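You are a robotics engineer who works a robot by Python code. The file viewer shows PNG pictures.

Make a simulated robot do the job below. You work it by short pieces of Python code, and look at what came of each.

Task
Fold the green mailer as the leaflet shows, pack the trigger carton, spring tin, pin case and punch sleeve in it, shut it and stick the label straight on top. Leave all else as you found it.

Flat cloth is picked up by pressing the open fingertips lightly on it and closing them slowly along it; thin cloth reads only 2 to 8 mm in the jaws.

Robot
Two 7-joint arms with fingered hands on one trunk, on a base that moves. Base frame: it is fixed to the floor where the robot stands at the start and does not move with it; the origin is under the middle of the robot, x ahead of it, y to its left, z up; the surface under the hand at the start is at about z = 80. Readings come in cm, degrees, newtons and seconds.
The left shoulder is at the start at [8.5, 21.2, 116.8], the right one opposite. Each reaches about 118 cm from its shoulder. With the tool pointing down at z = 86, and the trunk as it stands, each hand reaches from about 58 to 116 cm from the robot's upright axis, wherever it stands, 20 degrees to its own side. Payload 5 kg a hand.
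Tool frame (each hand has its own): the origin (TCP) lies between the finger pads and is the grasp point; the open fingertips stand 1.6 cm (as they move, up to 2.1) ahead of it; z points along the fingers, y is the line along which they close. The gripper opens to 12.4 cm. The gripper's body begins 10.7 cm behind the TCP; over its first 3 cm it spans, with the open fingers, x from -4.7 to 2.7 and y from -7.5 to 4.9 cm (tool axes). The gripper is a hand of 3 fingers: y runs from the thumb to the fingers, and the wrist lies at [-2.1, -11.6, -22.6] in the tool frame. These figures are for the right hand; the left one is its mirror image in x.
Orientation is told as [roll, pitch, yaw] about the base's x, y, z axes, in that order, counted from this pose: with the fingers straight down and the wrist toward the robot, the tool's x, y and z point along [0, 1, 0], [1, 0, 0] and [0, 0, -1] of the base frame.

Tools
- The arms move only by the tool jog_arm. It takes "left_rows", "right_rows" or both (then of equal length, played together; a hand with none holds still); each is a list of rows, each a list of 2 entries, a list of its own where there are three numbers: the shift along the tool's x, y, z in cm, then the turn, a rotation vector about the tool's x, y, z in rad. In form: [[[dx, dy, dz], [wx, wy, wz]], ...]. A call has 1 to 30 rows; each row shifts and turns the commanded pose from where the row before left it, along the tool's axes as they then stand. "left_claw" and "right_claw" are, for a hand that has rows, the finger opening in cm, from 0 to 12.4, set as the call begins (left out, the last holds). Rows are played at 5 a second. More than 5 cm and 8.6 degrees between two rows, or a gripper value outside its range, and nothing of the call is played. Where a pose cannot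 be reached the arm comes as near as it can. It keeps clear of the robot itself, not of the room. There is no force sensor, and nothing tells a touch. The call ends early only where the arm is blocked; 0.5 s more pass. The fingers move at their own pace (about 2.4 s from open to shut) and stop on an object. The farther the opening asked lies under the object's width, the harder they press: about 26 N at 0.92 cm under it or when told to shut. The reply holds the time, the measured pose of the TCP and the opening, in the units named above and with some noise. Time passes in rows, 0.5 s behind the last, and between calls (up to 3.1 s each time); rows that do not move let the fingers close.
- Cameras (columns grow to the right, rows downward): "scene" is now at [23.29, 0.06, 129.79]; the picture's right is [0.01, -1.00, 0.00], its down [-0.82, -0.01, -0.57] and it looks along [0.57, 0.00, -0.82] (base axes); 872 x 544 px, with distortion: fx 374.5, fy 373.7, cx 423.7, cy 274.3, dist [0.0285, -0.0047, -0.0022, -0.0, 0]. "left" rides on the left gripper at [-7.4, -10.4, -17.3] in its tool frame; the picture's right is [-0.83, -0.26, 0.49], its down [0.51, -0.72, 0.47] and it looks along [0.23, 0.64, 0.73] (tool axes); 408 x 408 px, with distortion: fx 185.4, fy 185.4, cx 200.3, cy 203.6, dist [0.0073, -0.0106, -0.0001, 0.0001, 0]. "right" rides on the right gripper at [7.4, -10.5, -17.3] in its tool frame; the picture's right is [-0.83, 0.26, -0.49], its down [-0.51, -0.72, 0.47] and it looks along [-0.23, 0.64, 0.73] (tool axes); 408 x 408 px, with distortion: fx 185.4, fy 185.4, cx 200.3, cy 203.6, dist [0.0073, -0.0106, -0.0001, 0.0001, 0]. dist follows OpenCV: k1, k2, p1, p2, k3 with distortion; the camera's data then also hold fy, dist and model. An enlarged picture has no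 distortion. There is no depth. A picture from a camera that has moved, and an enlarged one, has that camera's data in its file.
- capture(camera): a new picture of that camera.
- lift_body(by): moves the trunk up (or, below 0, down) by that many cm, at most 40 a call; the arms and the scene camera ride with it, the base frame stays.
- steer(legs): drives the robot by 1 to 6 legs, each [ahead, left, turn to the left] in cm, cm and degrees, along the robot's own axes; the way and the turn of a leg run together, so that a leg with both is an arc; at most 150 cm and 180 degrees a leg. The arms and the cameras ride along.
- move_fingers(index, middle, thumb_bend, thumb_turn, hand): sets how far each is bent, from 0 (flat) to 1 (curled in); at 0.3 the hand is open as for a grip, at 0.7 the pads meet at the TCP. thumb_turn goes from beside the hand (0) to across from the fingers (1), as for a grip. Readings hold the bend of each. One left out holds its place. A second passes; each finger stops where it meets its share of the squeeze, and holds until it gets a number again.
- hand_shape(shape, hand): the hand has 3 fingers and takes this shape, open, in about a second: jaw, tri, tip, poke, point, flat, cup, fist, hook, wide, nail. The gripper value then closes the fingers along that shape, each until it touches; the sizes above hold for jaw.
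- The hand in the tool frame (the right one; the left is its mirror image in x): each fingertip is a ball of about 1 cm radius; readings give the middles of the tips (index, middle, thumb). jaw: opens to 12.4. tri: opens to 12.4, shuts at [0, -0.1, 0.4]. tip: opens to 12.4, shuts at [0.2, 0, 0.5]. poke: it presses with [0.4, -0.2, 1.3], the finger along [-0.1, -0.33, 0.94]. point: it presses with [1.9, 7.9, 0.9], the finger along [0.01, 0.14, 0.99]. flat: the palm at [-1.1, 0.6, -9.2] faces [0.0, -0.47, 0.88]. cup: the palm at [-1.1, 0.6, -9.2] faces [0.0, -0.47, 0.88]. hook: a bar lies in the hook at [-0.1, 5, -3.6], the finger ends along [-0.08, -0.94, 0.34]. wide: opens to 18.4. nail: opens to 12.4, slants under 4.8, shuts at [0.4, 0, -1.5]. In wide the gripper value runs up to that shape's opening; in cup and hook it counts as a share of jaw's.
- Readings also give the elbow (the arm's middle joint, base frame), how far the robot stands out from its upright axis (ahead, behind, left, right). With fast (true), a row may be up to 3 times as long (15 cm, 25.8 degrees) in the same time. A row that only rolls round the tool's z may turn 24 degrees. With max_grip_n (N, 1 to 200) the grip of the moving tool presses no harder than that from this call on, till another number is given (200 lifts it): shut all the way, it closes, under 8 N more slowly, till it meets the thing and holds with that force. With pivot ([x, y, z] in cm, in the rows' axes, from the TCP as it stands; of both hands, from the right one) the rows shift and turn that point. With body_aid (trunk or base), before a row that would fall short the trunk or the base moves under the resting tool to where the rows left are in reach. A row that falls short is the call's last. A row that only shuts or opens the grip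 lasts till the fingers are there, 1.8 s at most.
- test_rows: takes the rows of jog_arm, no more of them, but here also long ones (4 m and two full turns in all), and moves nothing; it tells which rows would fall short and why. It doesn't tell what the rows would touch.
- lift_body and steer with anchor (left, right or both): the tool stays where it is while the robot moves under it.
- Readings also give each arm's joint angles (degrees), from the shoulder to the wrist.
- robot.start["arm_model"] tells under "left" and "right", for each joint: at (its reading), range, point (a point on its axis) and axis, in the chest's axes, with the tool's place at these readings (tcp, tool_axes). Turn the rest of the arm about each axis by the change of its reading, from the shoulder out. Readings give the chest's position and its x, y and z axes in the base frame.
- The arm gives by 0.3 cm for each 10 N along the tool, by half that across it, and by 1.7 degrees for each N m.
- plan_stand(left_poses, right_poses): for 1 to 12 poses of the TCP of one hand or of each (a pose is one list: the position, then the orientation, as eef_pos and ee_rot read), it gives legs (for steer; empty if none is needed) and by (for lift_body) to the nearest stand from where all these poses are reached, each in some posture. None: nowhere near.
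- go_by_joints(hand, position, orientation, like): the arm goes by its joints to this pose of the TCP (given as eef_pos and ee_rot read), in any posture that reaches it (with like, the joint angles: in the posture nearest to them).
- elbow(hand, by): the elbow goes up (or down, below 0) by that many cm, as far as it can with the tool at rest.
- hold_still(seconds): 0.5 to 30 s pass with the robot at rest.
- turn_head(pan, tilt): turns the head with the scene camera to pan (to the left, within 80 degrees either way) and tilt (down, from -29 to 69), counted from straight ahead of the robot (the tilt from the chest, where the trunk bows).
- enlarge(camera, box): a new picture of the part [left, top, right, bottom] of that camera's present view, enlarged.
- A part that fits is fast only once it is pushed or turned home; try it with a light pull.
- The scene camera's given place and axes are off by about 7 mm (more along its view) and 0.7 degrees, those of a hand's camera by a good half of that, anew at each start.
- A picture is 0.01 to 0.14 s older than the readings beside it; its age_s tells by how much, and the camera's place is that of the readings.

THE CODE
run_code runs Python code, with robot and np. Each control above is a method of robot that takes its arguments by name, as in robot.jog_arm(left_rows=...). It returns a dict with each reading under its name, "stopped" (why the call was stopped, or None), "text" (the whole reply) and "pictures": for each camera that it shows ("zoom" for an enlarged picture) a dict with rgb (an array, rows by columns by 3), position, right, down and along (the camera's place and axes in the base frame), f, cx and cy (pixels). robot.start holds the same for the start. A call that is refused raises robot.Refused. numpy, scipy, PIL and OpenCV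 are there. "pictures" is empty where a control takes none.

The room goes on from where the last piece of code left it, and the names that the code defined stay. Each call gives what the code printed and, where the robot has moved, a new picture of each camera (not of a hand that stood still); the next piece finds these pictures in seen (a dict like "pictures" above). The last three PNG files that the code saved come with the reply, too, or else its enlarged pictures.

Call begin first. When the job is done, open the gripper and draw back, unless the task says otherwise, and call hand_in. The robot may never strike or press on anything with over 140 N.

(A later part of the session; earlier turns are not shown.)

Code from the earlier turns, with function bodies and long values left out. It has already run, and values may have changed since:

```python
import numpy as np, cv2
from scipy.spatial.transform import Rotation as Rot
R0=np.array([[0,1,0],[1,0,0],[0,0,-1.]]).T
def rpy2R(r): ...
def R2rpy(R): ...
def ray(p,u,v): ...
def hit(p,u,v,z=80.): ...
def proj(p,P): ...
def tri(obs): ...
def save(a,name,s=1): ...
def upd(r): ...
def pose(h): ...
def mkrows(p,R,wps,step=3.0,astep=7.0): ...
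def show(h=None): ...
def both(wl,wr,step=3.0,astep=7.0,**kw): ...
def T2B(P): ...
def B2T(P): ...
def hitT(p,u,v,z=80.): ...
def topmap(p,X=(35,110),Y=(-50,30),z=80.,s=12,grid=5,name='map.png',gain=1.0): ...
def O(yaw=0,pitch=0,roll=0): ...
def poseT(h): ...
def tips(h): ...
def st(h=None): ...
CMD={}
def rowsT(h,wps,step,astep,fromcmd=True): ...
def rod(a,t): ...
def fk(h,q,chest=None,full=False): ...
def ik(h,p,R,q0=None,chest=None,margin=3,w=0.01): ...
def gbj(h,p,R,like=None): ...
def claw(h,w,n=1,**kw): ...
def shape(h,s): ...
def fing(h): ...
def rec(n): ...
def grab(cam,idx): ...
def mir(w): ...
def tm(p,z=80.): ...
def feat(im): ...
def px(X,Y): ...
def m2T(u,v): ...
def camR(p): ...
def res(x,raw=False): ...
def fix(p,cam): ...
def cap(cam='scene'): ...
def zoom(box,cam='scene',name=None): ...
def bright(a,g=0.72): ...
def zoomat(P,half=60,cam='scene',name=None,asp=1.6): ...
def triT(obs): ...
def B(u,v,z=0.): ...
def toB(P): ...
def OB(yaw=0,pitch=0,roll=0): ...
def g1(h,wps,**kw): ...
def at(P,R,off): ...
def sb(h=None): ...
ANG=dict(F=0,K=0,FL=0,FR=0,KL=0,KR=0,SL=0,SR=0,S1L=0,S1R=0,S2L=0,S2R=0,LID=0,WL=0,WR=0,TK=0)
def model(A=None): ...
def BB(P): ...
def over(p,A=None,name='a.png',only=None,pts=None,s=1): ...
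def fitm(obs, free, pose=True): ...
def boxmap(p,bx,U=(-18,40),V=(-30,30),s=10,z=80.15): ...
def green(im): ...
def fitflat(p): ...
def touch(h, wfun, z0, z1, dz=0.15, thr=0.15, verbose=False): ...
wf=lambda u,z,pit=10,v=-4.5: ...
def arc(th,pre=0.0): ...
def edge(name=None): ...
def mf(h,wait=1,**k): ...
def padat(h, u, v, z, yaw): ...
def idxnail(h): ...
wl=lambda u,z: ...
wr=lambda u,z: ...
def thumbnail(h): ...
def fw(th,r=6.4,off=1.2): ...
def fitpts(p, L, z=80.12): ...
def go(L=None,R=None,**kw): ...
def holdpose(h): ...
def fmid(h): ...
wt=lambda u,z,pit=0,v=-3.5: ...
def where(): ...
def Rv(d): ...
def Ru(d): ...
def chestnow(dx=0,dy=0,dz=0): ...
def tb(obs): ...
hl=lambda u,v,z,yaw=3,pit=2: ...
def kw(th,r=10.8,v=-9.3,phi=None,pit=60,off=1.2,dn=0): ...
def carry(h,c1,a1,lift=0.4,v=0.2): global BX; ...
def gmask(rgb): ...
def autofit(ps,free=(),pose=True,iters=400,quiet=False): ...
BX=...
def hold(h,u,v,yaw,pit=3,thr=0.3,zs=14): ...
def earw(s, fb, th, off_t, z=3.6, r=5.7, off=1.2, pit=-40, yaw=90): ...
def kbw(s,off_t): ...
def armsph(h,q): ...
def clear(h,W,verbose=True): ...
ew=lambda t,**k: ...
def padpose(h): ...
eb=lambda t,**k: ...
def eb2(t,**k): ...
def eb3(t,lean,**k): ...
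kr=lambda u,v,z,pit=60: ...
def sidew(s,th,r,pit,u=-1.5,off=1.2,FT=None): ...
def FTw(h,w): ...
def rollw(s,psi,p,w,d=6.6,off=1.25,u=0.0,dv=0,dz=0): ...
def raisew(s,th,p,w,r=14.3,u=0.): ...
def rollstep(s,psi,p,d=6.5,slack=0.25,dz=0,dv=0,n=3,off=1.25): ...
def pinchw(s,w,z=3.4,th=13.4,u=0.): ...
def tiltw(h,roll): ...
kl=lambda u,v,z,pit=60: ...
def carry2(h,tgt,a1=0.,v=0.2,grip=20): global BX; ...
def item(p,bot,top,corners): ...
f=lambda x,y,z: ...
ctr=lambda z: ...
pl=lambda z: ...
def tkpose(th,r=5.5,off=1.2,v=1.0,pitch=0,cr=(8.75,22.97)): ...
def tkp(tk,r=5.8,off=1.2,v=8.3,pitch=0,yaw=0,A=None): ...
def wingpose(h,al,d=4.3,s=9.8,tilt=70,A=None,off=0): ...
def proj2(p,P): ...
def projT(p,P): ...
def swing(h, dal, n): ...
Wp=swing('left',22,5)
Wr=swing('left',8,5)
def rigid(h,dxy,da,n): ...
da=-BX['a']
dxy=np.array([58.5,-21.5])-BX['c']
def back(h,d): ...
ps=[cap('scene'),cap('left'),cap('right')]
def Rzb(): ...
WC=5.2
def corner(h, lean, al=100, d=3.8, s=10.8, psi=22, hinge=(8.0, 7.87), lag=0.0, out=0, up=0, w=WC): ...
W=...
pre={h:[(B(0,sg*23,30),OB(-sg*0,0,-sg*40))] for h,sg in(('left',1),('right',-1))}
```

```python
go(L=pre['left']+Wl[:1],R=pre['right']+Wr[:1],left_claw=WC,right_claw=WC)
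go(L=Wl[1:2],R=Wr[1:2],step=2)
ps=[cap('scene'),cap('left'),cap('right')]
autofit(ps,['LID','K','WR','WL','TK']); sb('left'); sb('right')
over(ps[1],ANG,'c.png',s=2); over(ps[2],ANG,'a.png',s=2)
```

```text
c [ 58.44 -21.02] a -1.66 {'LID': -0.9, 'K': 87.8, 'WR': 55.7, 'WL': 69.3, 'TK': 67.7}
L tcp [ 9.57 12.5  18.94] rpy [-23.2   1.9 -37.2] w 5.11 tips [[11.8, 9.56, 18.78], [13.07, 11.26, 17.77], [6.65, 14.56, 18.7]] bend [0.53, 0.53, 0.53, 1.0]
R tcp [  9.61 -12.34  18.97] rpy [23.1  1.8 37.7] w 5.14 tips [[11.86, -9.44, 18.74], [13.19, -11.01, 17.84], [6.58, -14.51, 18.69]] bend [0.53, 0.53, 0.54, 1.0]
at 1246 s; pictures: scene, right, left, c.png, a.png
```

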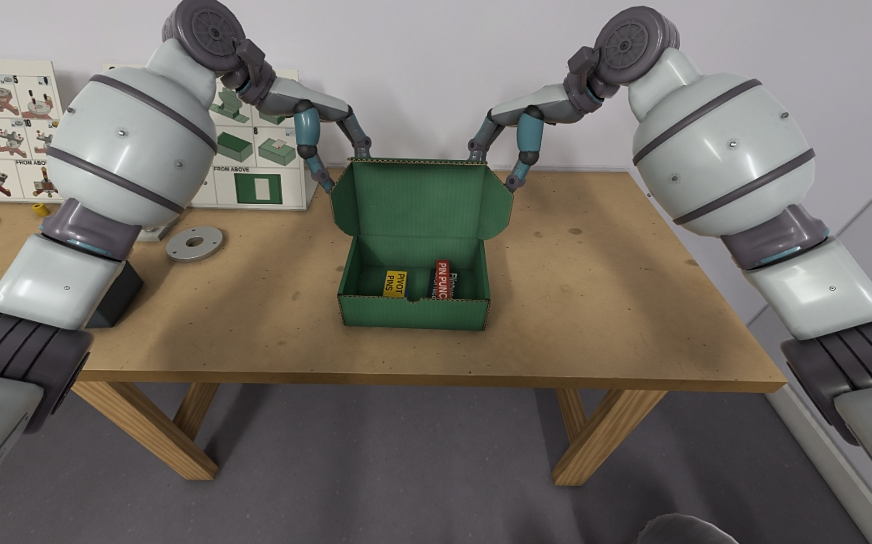

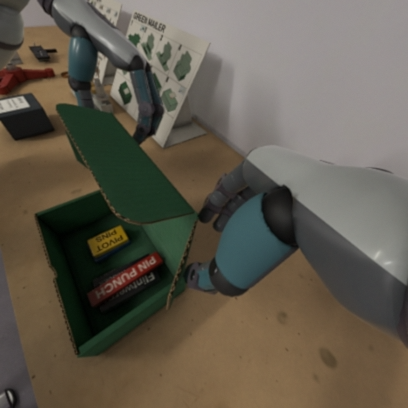

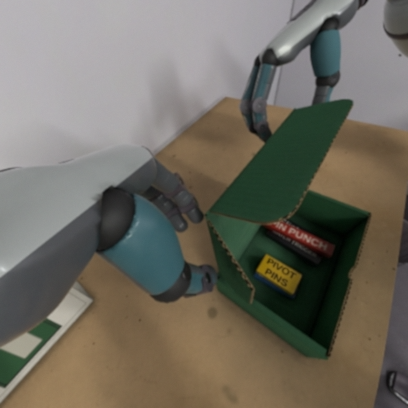

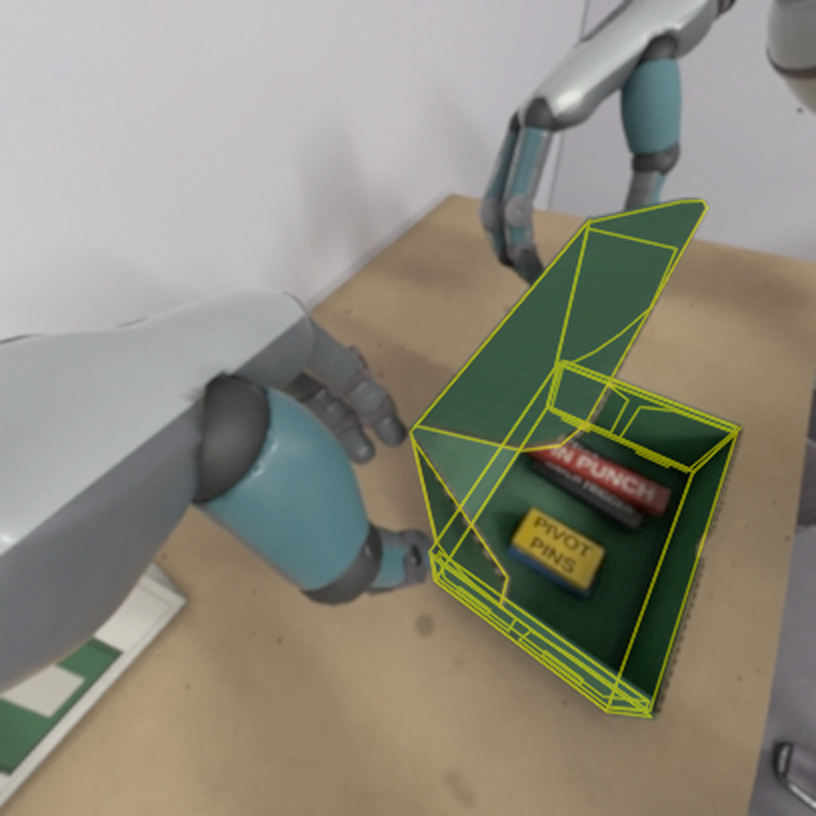

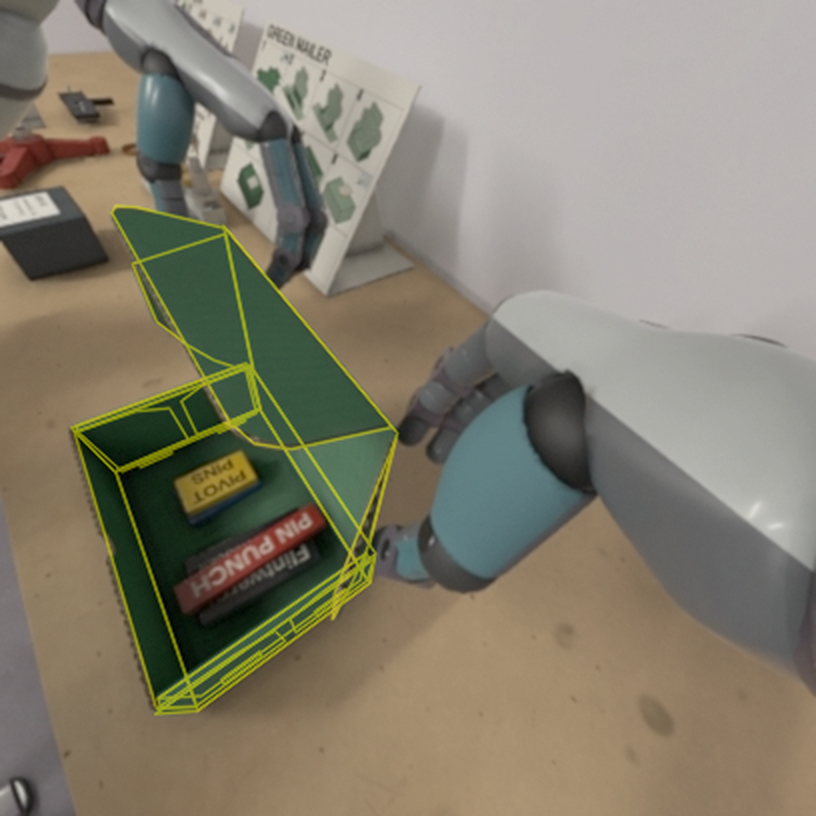

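```python
BX0=dict(c=BX['c'].copy(),a=BX['a'])
als=list(range(53,102,8))
go(L=[corner('left',-2,al=a) for a in als],R=[corner('right',-2,al=a) for a in als],step=0.7)
ANG['WL']=100; ANG['WR']=97
ps=[cap('scene'),cap('left'),cap('right')]
autofit(ps,['LID','K','WR','WL','F']); sb('left'); sb('right')
over(ps[0],ANG,'b.png'); over(ps[1],ANG,'c.png',s=2); over(ps[2],ANG,'a.png',s=2)
```

```text
err left [-0.25 -0.26  0.01] 0.5
c [ 58.44 -21.01] a -1.25 {'LID': 3.5, 'K': 87.7, 'WR': 98.8, 'WL': 97.2, 'F': 90.9}
L tcp [ 7.65  9.57 18.97] rpy [-23.1   2.  -38. ] w 5.17 tips [[9.83, 6.61, 18.8], [11.13, 8.29, 17.8], [4.68, 11.82, 18.78]] bend [0.53, 0.53, 0.54, 1.0]
R tcp [ 7.48 -9.36 19.14] rpy [23.   1.8 36.8] w 5.3 tips [[9.77, -6.49, 18.91], [11.08, -8.09, 18.01], [4.38, -11.62, 18.85]] bend [0.53, 0.53, 0.52, 1.0]
at 1248 s; pictures: scene, right, left, b.png, c.png, a.png
```

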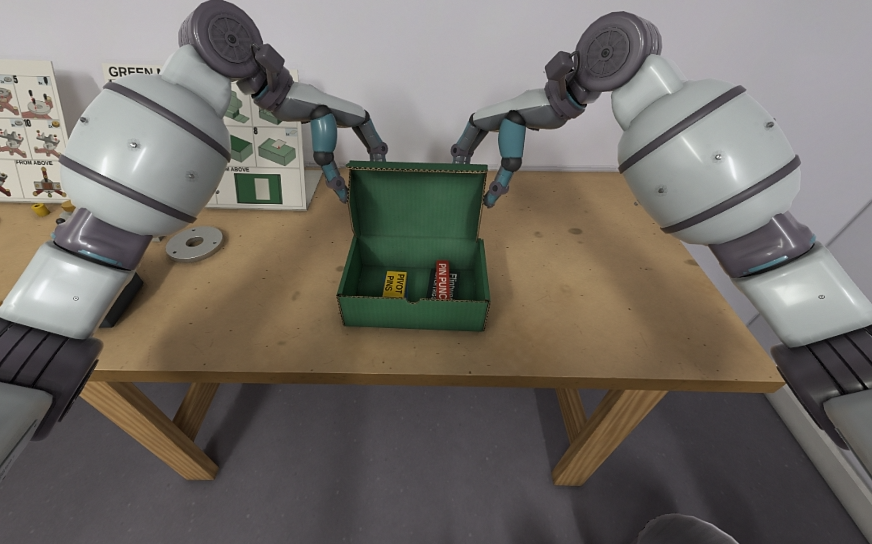

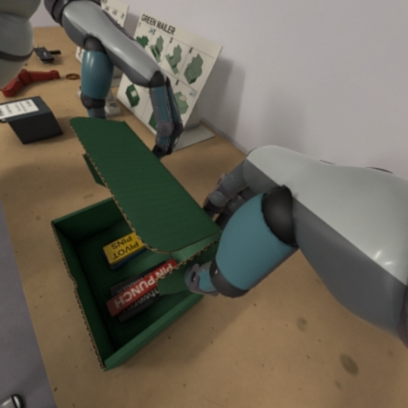

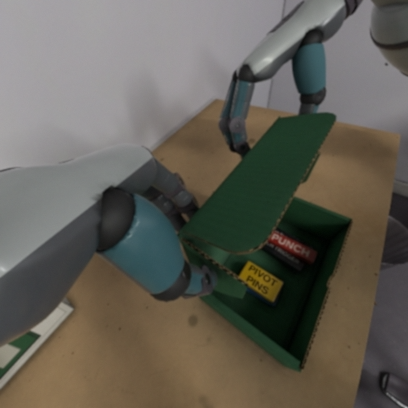

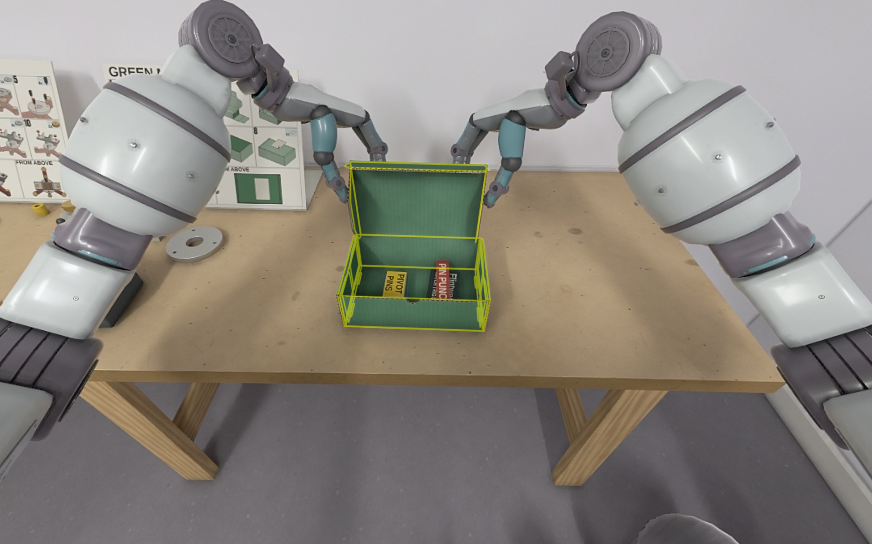

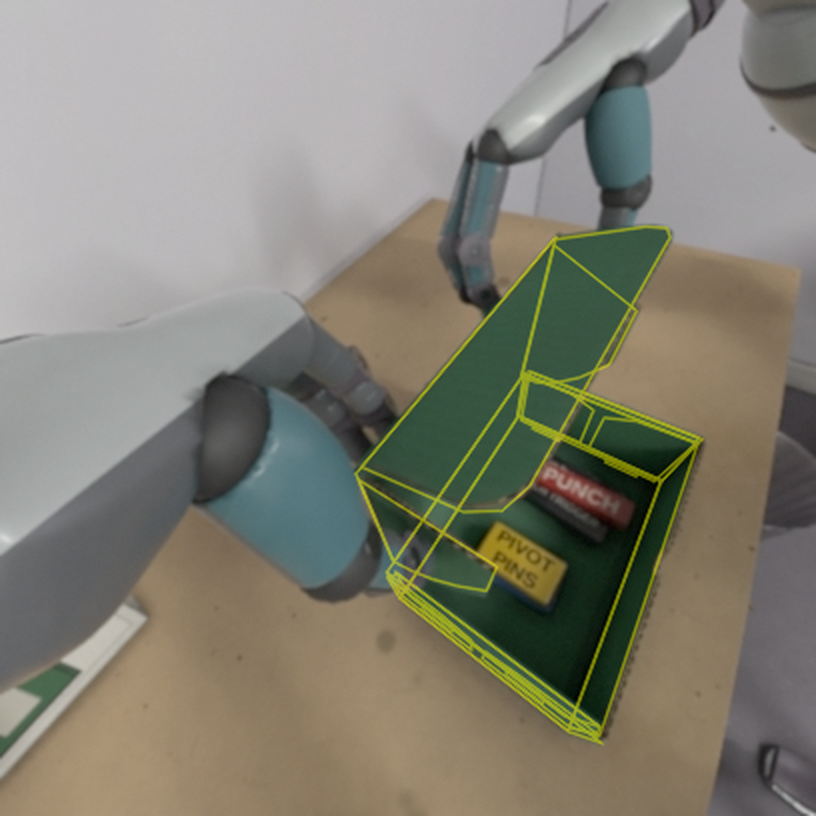

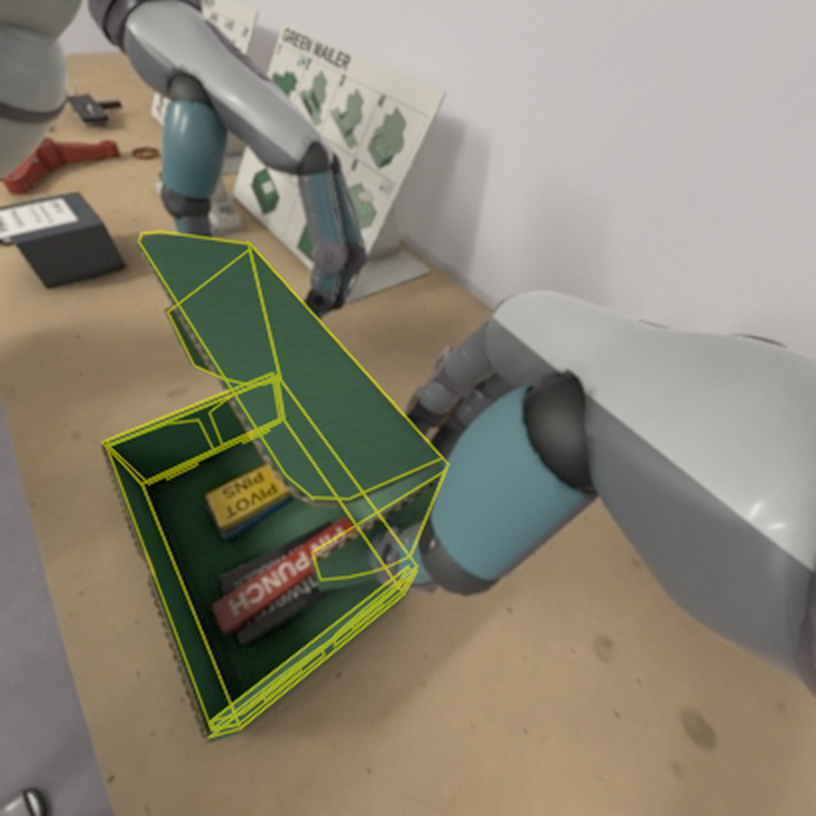

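```python
def withBX(bx,f):
    s=dict(c=BX['c'].copy(),a=BX['a']); BX.update(c=bx['c'].copy(),a=bx['a'])
    try: return f()
    finally: BX.update(s)
ls=[2,6,10,14,18,22,26]
L_,R_=withBX(BX0,lambda:([corner('left',l,al=101) for l in ls],[corner('right',l,al=101) for l in ls]))
go(L=L_,R=R_,step=0.8,astep=4)
ANG['LID']=26; ANG['K']=90; ANG['F']=88
ps=[cap('scene'),cap('left'),cap('right')]
autofit(ps,['LID','K','WR','WL']); sb('left'); sb('right')
over(ps[0],ANG,'b.png'); over(ps[1],ANG,'c.png',s=2); over(ps[2],ANG,'a.png',s=2)
```

```text
c [ 57.7  -20.96] a -0.88 {'LID': 20.4, 'K': 88.7, 'WR': 97.8, 'WL': 97.9}
L tcp [ 3.12  9.37 17.43] rpy [ -5.3 -20.2 -41.3] w 5.12 tips [[5.17, 6.36, 18.3], [6.72, 8.05, 18.05], [0.59, 11.52, 15.73]] bend [0.53, 0.53, 0.54, 1.0]
R tcp [ 2.91 -9.31 17.58] rpy [  5.5 -20.4  39.5] w 5.26 tips [[4.97, -6.38, 18.44], [6.62, -8.05, 18.28], [0.17, -11.36, 15.93]] bend [0.53, 0.53, 0.53, 1.0]
at 1250 s; pictures: scene, right, left, b.png, c.png, a.png
```

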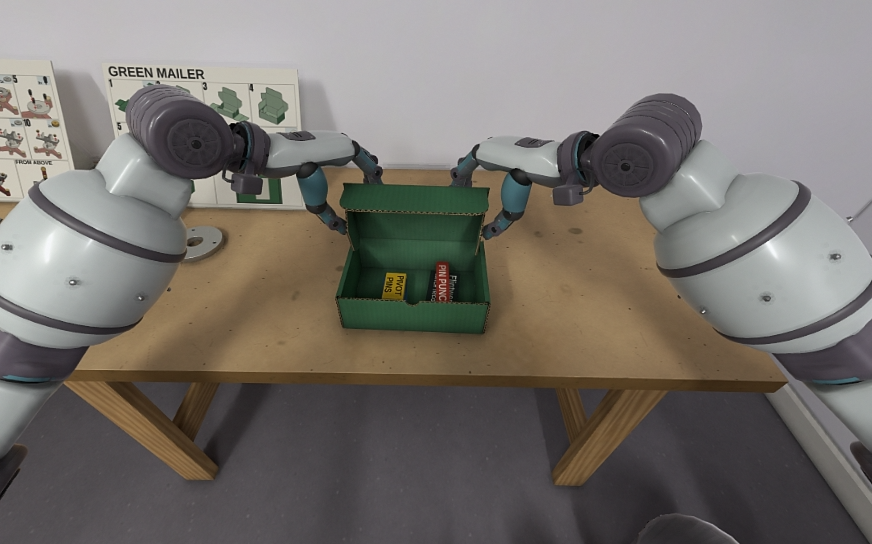

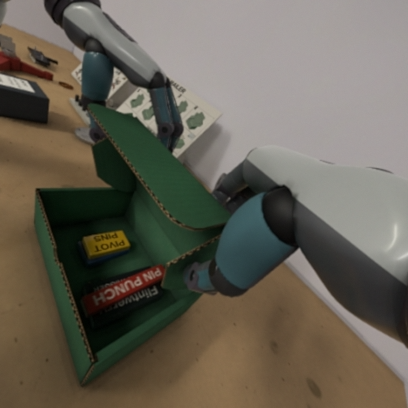

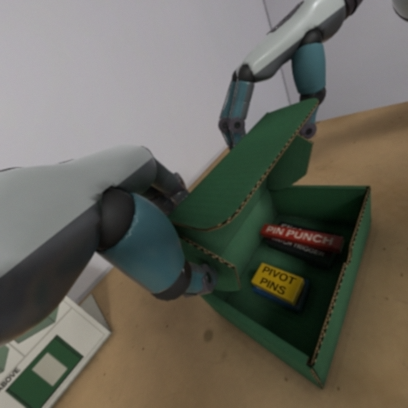

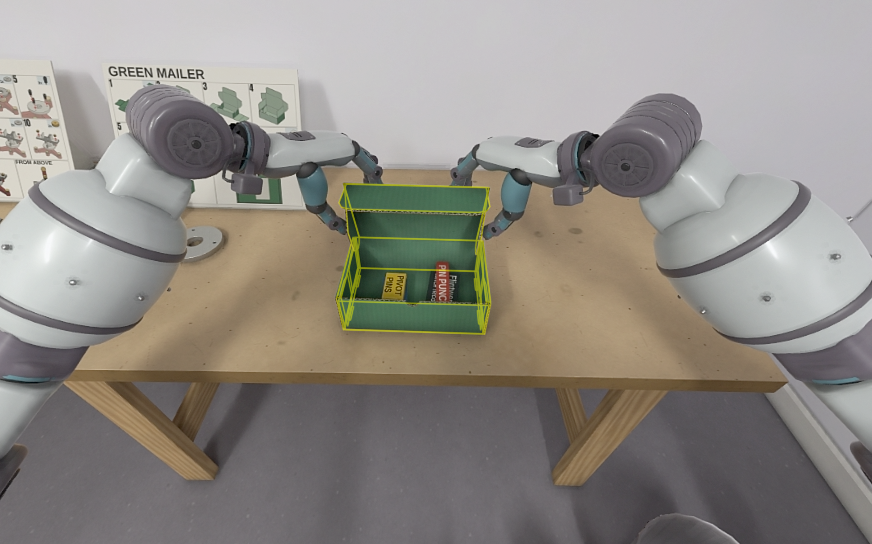

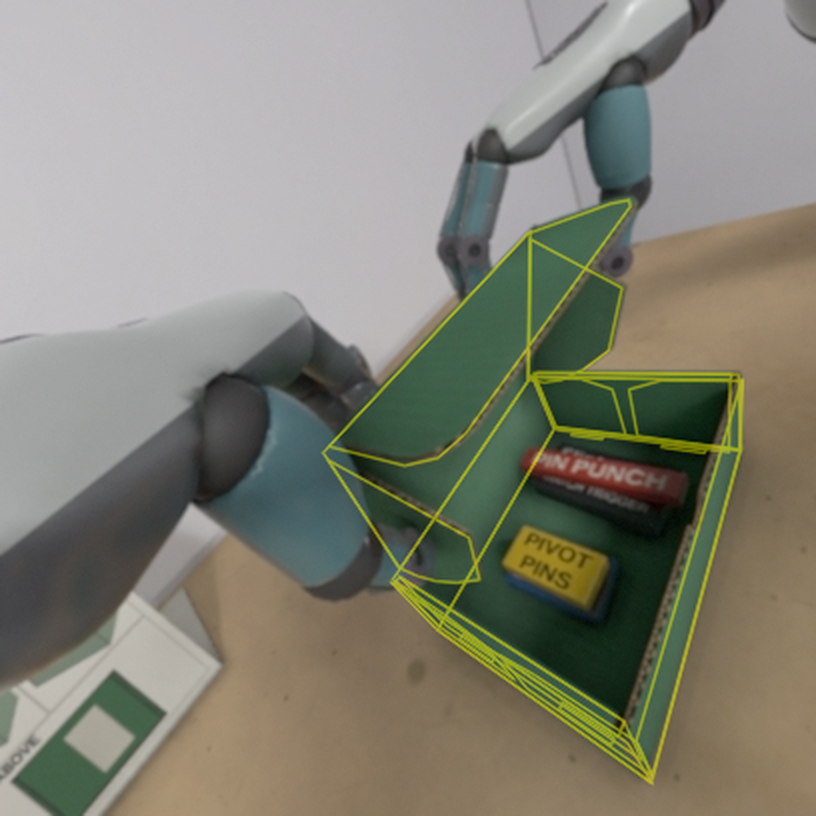

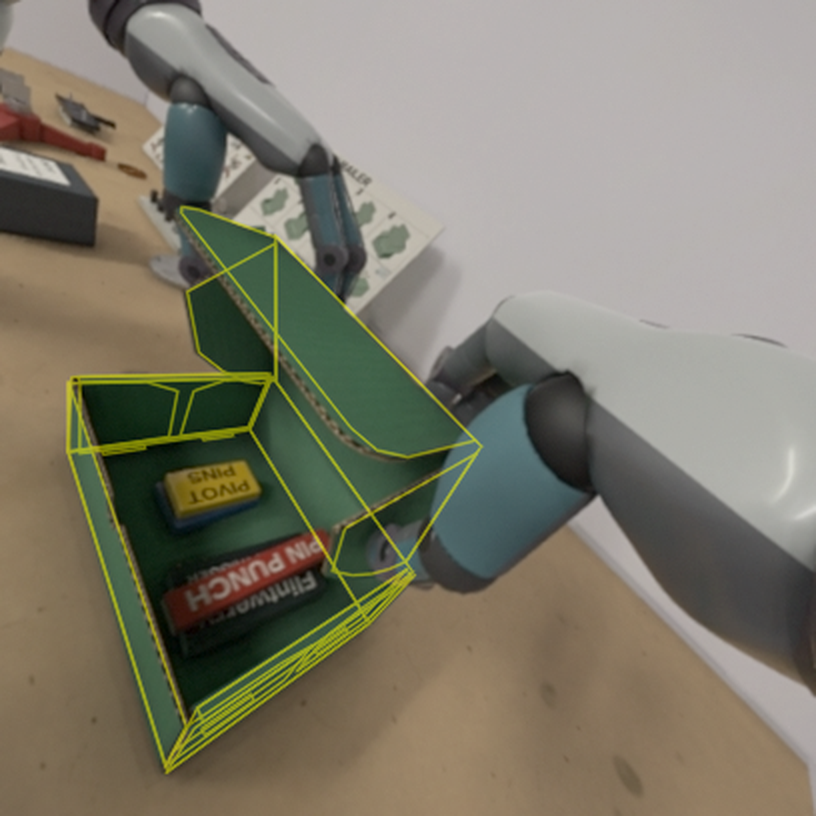

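```python
ls=[30,34,38,42]
L_,R_=withBX(BX0,lambda:([corner('left',l,al=101,s=10.8-0.1*i) for i,l in enumerate(ls)],[corner('right',l,al=101,s=10.8-0.1*i) for i,l in enumerate(ls)]))
go(L=L_,R=R_,step=0.8,astep=4)
ANG['LID']=37; ANG['K']=90
ps=[cap('scene'),cap('left'),cap('right')]
autofit(ps,['LID','K','WR','WL','TK']); sb('left'); sb('right')
over(ps[0],ANG,'b.png'); over(ps[1],ANG,'c.png',s=2); over(ps[2],ANG,'a.png',s=2)
```

```text
c [ 57.69 -20.86] a -1.66 {'LID': 36.1, 'K': 88.2, 'WR': 100.0, 'WL': 101.4, 'TK': 71.1}
L tcp [ 0.83  9.37 15.23] rpy [  6.5 -31.6 -45.5] w 5.34 tips [[2.63, 6.46, 16.68], [4.16, 8.11, 16.8], [-1.26, 11.57, 13.0]] bend [0.53, 0.53, 0.53, 1.0]
R tcp [ 0.89 -9.45 15.33] rpy [ -6.5 -32.1  45.3] w 5.26 tips [[2.7, -6.59, 16.61], [4.26, -8.16, 17.01], [-1.16, -11.71, 13.1]] bend [0.53, 0.53, 0.52, 1.0]
at 1252 s; pictures: scene, right, left, b.png, c.png, a.png
```

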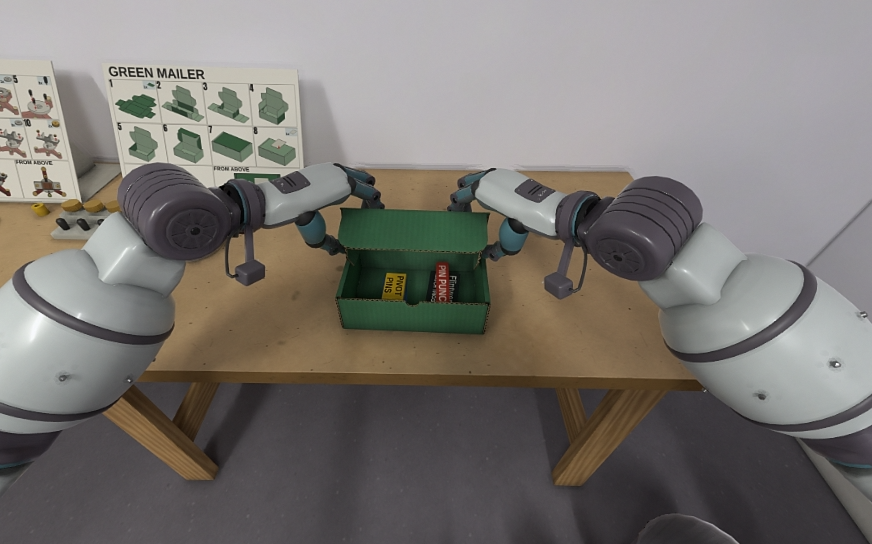

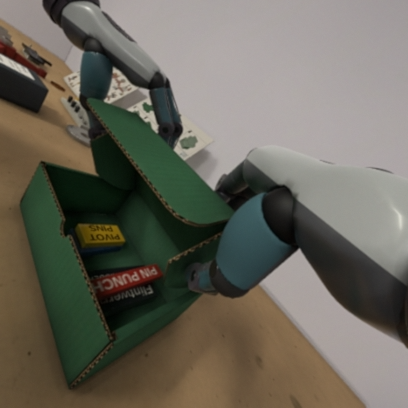

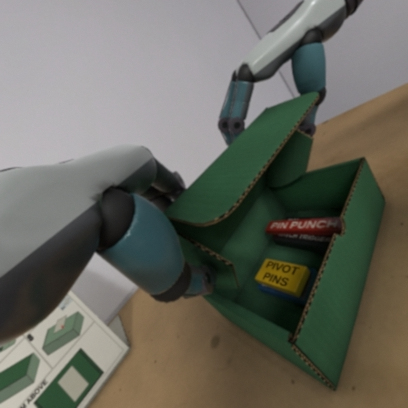

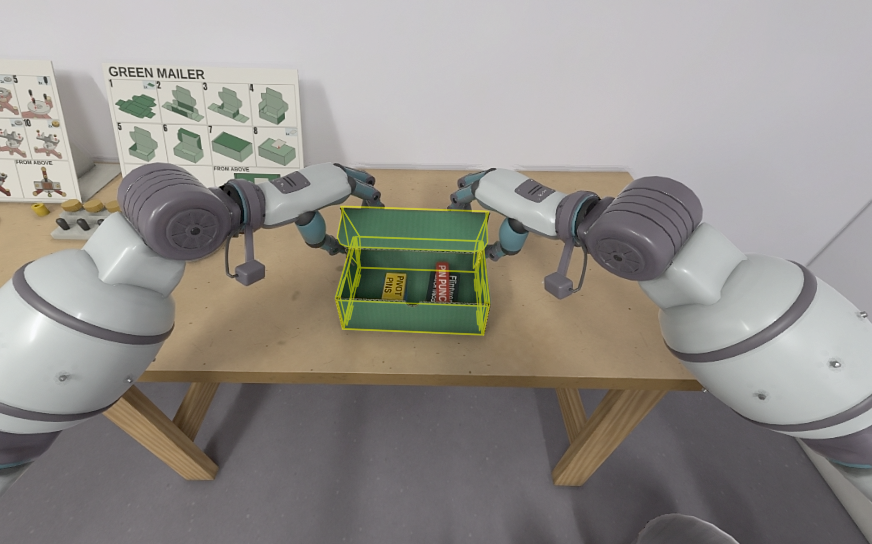

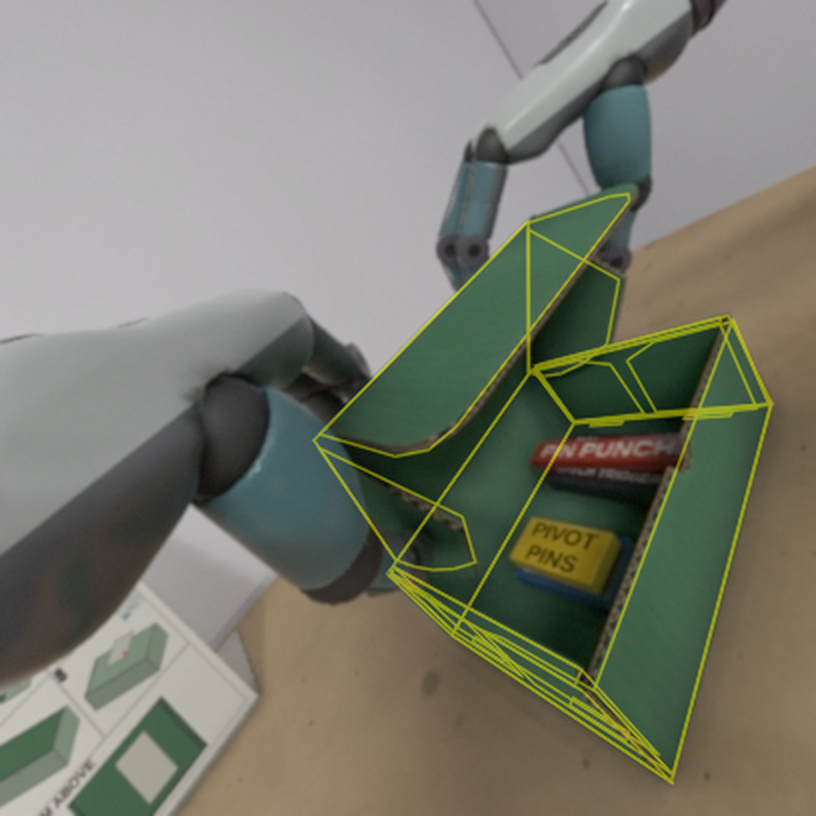

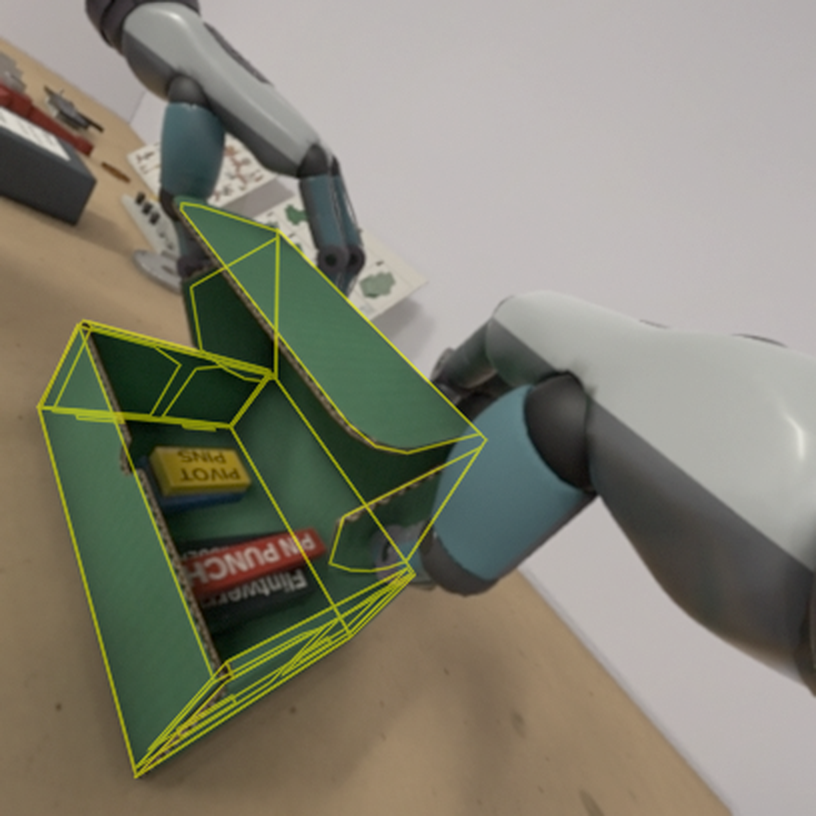

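```python
ls=[46,50,54,58]
L_,R_=withBX(BX0,lambda:([corner('left',l,al=99,s=10.6) for i,l in enumerate(ls)],[corner('right',l,al=99,s=10.6) for i,l in enumerate(ls)]))
go(L=L_,R=R_,step=0.8,astep=4)
ANG['LID']=53; ANG['K']=89
ps=[cap('scene'),cap('left'),cap('right')]
autofit(ps,['LID','K','TK']); sb('left'); sb('right')
over(ps[0],ANG,'b.png'); over(ps[1],ANG,'c.png',s=2); over(ps[2],ANG,'a.png',s=2)
```

```text
c [ 57.65 -20.94] a -1.63 {'LID': 50.9, 'K': 91.0, 'TK': 70.3}
L tcp [-0.84  9.51 12.97] rpy [ 22.3 -42.1 -55.6] w 5.22 tips [[0.54, 6.56, 14.69], [1.9, 8.24, 15.41], [-2.16, 11.59, 10.26]] bend [0.53, 0.53, 0.53, 1.0]
R tcp [-0.89 -9.65 12.85] rpy [-22.1 -42.3  54.9] w 5.2 tips [[0.4, -6.71, 14.67], [1.89, -8.34, 15.39], [-2.19, -11.75, 10.08]] bend [0.54, 0.53, 0.54, 1.0]
at 1253 s; pictures: scene, right, left, b.png, c.png, a.png
```

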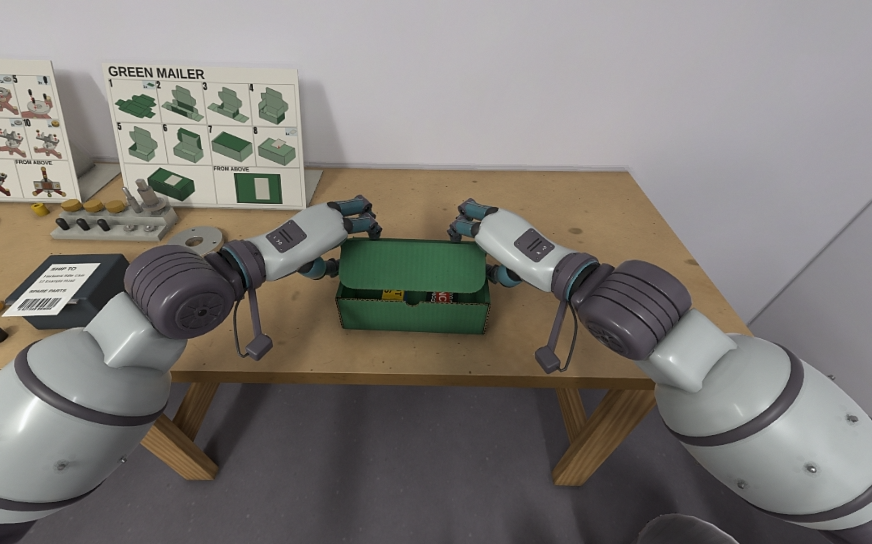

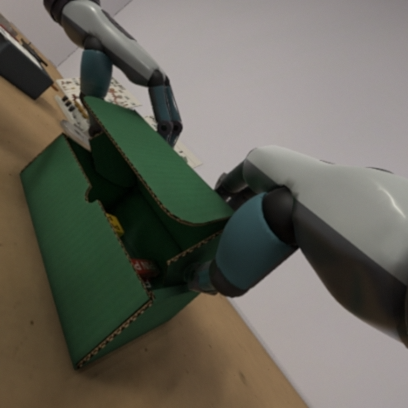

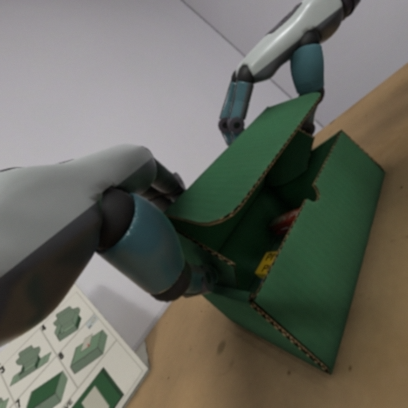

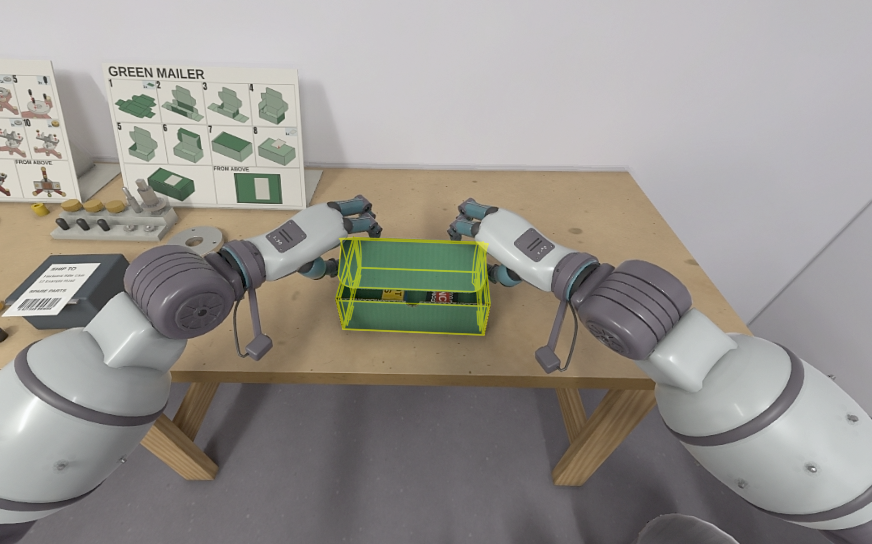

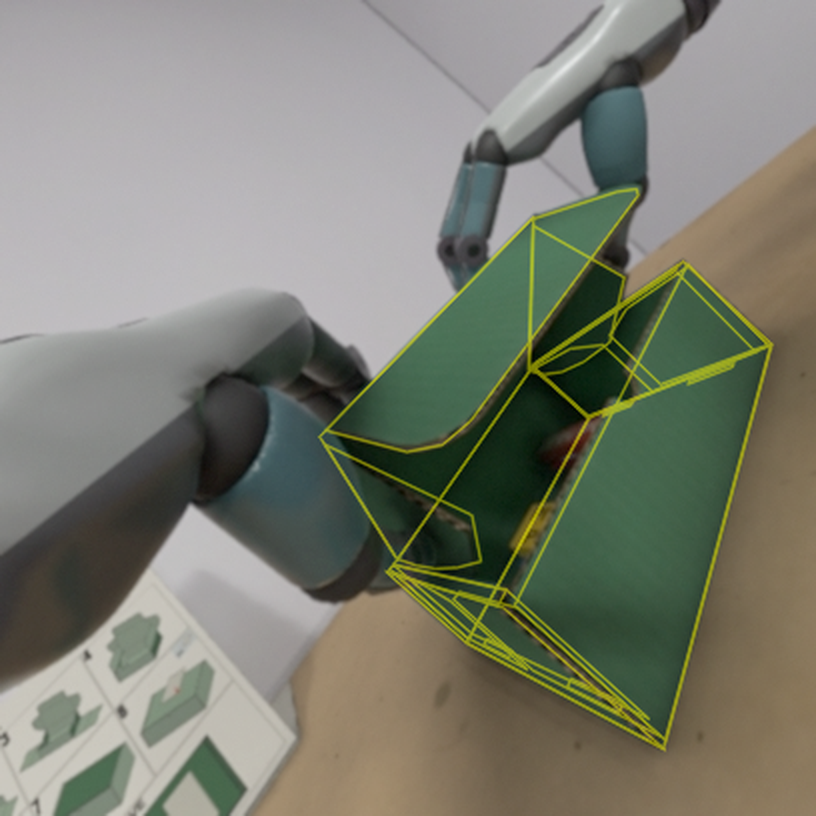

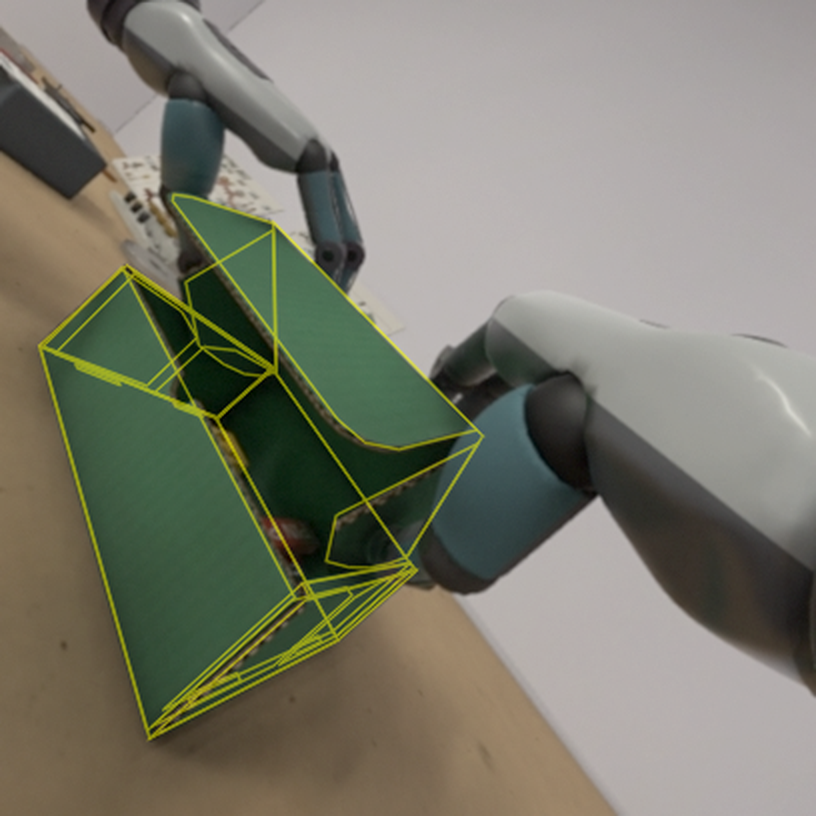

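```python
L_,R_=withBX(BX0,lambda:([corner('left',58,al=99,s=10.6,out=2.0)],[corner('right',58,al=99,s=10.6,out=2.0)]))
go(L=L_,R=R_,step=0.5)
ANG['WL']=ANG['WR']=87
ps=[cap('scene'),cap('left'),cap('right')]
autofit(ps,['LID','K']); sb('left'); sb('right')
L_,R_=withBX(BX0,lambda:([corner('left',l,al=99,s=10.6,out=2.0) for l in (53,48)],[corner('right',l,al=99,s=10.6,out=2.0) for l in (53,48)]))
go(L=L_,R=R_,step=0.5); upd(robot.hold_still(seconds=1.5))
ps=[cap('scene'),cap('left'),cap('right')]
autofit(ps,['LID','K']); sb('left'); sb('right')
over(ps[1],ANG,'c.png',s=2); over(ps[2],ANG,'a.png',s=2)
```

```text
c [ 57.62 -20.95] a -1.6 {'LID': 49.7, 'K': 91.9}
L tcp [-0.79 11.49 12.83] rpy [ 22.2 -42.2 -55.5] w 5.21 tips [[0.47, 8.41, 14.6], [1.95, 10.22, 15.28], [-2.1, 13.55, 10.19]] bend [0.53, 0.53, 0.53, 1.0]
R tcp [ -0.86 -11.53  12.88] rpy [-22.1 -42.   54.9] w 5.19 tips [[0.56, -8.63, 14.61], [1.92, -10.21, 15.41], [-2.23, -13.6, 10.28]] bend [0.54, 0.53, 0.53, 1.0]
c [ 57.53 -20.97] a -1.67 {'LID': 40.0, 'K': 91.4}
L tcp [ 0.16 11.55 14.37] rpy [ 12.1 -36.1 -48.9] w 5.15 tips [[1.65, 8.67, 15.87], [3.28, 10.29, 16.31], [-1.69, 13.82, 11.98]] bend [0.53, 0.53, 0.53, 1.0]
R tcp [  0.19 -11.47  14.48] rpy [-12.5 -36.1  48.7] w 5.28 tips [[1.85, -8.55, 16.04], [3.36, -10.16, 16.51], [-1.59, -13.53, 12.14]] bend [0.53, 0.53, 0.53, 1.0]
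at 1257 s; pictures: scene, right, left, c.png, a.png
```

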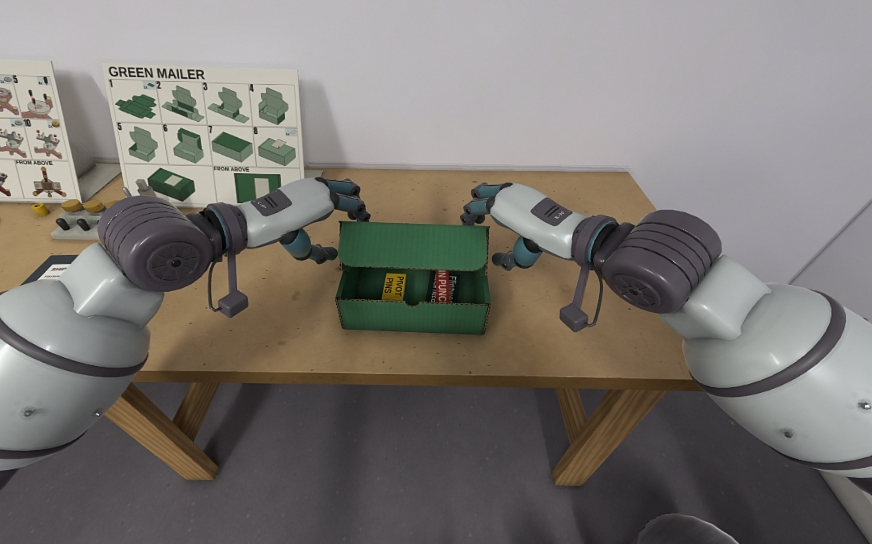

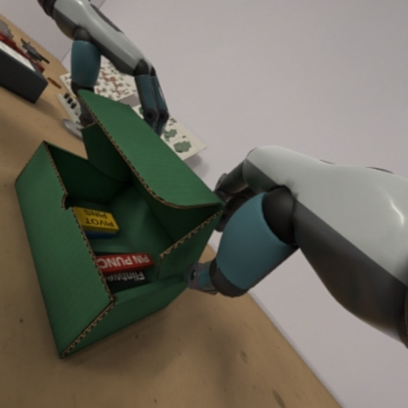

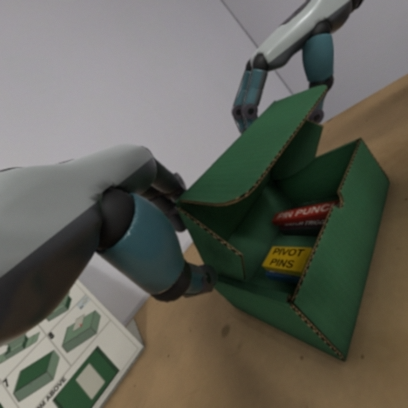

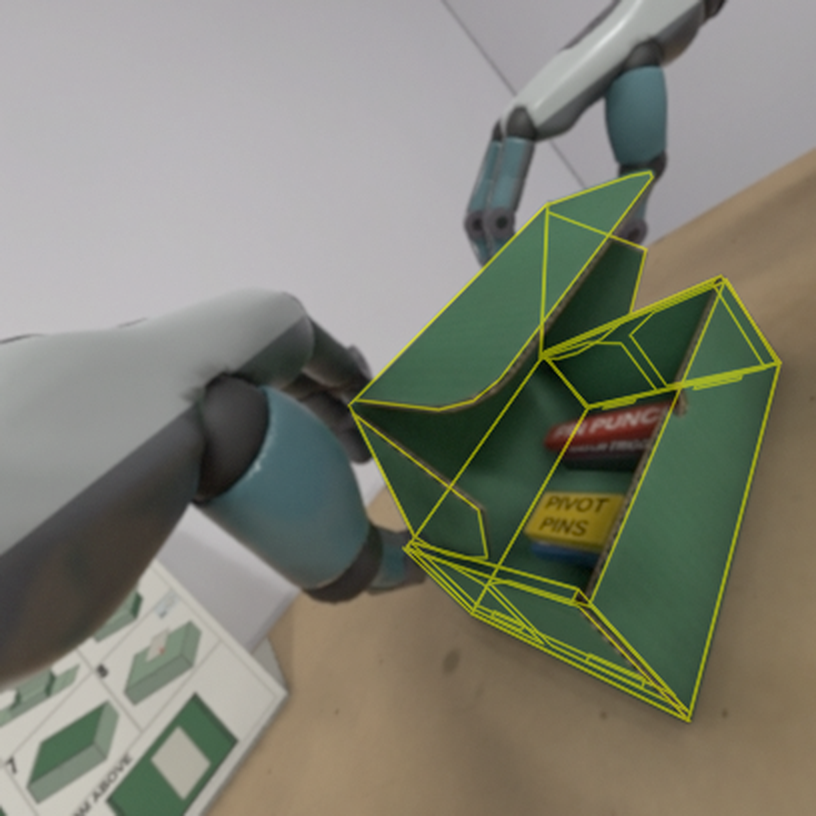

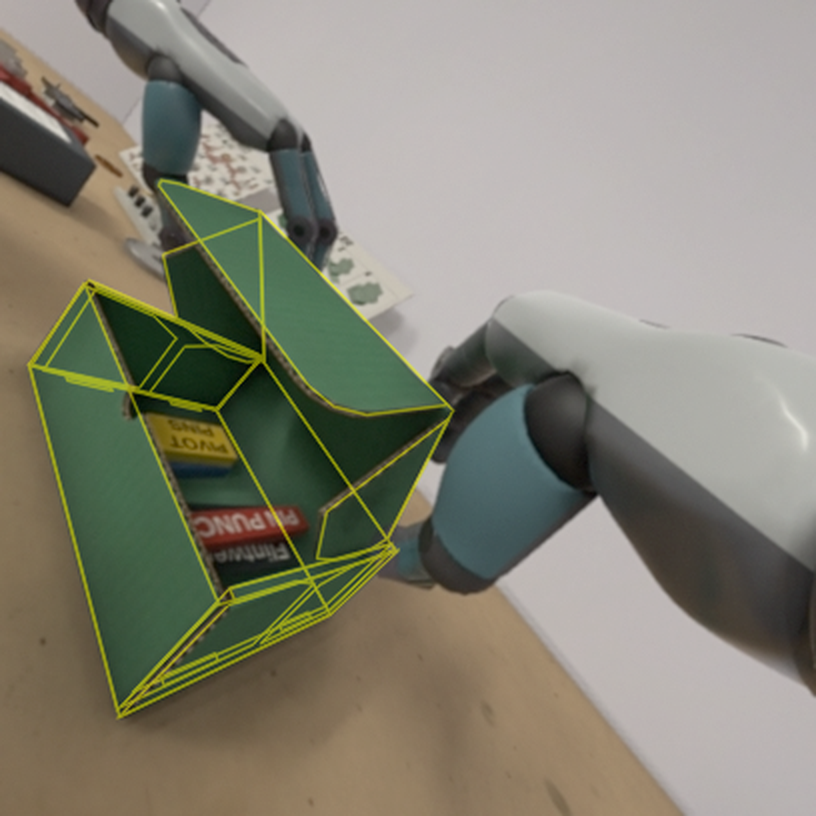

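```python
L_,R_=withBX(BX0,lambda:([corner('left',l,al=99,s=10.6,out=2.0) for l in (52,56,61)],[corner('right',l,al=99,s=10.6,out=2.0) for l in (52,56,61)]))
go(L=L_,R=R_,step=0.6)
ANG['LID']=53
ps=[cap('scene'),cap('left'),cap('right')]
autofit(ps,['LID','K','TK']); sb('left'); sb('right')
WV=5.0
def vg(lam,tk,rt=4.2,v=0.0,off=1.22,offf=1.2,hinge=(7.62,7.9),lift=0):
    D=lambda a:np.array([-np.sin(np.radians(a)),np.cos(np.radians(a))]); Nn=lambda a:np.array([np.cos(np.radians(a)),np.sin(np.radians(a))])
    H=np.array(hinge); C=H+15.1*D(lam); T=C+rt*D(lam+tk)+off*Nn(lam+tk)
    L=WV+1.95; q=T-H; n=q@Nn(lam); s=q@D(lam)
    sf=s-np.sqrt(L*L-(offf-n)**2); F=H+sf*D(lam)+offf*Nn(lam)
    pit=-np.degrees(np.arctan2(*(F-T)[::-1]))
    R=OB(0,pit-1.0); p,R=at(B(T[0],v,T[1]),R,[0,-(WV/2+0.98),0.33])
    return (p-R[:,2]*lift,R)
lam0=ANG['LID']+ANG['K']-90; print(lam0)
Wv=[vg(lam0,68,lift=8),vg(lam0,68,lift=1.0)]+[vg(56,t) for t in range(70,109,6)]+[vg(l,108) for l in (60,64,68)]
p,R=CMD['right']; out=[(p+np.array([0,-2,2.5]),R),(B(-3,-14,22),OB(30,-25,-5))]
clear('right',out+Wv); go(R=out+Wv,test=True)
```

```text
c [ 57.6  -20.95] a -1.35 {'LID': 53.0, 'K': 91.5, 'TK': 71.6}
L tcp [-1.   11.54 12.25] rpy [ 25.6 -43.7 -57.8] w 5.23 tips [[0.12, 8.65, 14.04], [1.61, 10.27, 14.83], [-2.26, 13.82, 9.51]] bend [0.53, 0.53, 0.53, 1.0]
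R tcp [ -1.21 -11.33  12.31] rpy [-25.1 -44.   56.6] w 5.21 tips [[-0.02, -8.32, 14.11], [1.45, -10.05, 14.99], [-2.45, -13.37, 9.63]] bend [0.54, 0.53, 0.53, 1.0]
54.43896508576273
right {} [  98.   33.  -85.  133.   -1. -102.   86.]
every row is in reach
right fingertips at the last pose, as now bent (base frame): [[59.2, 3.5, 93.2], [60.1, 1.3, 93.2], [53.8, 0.4, 89.5]]
at 1260 s; pictures: scene, right, left
```

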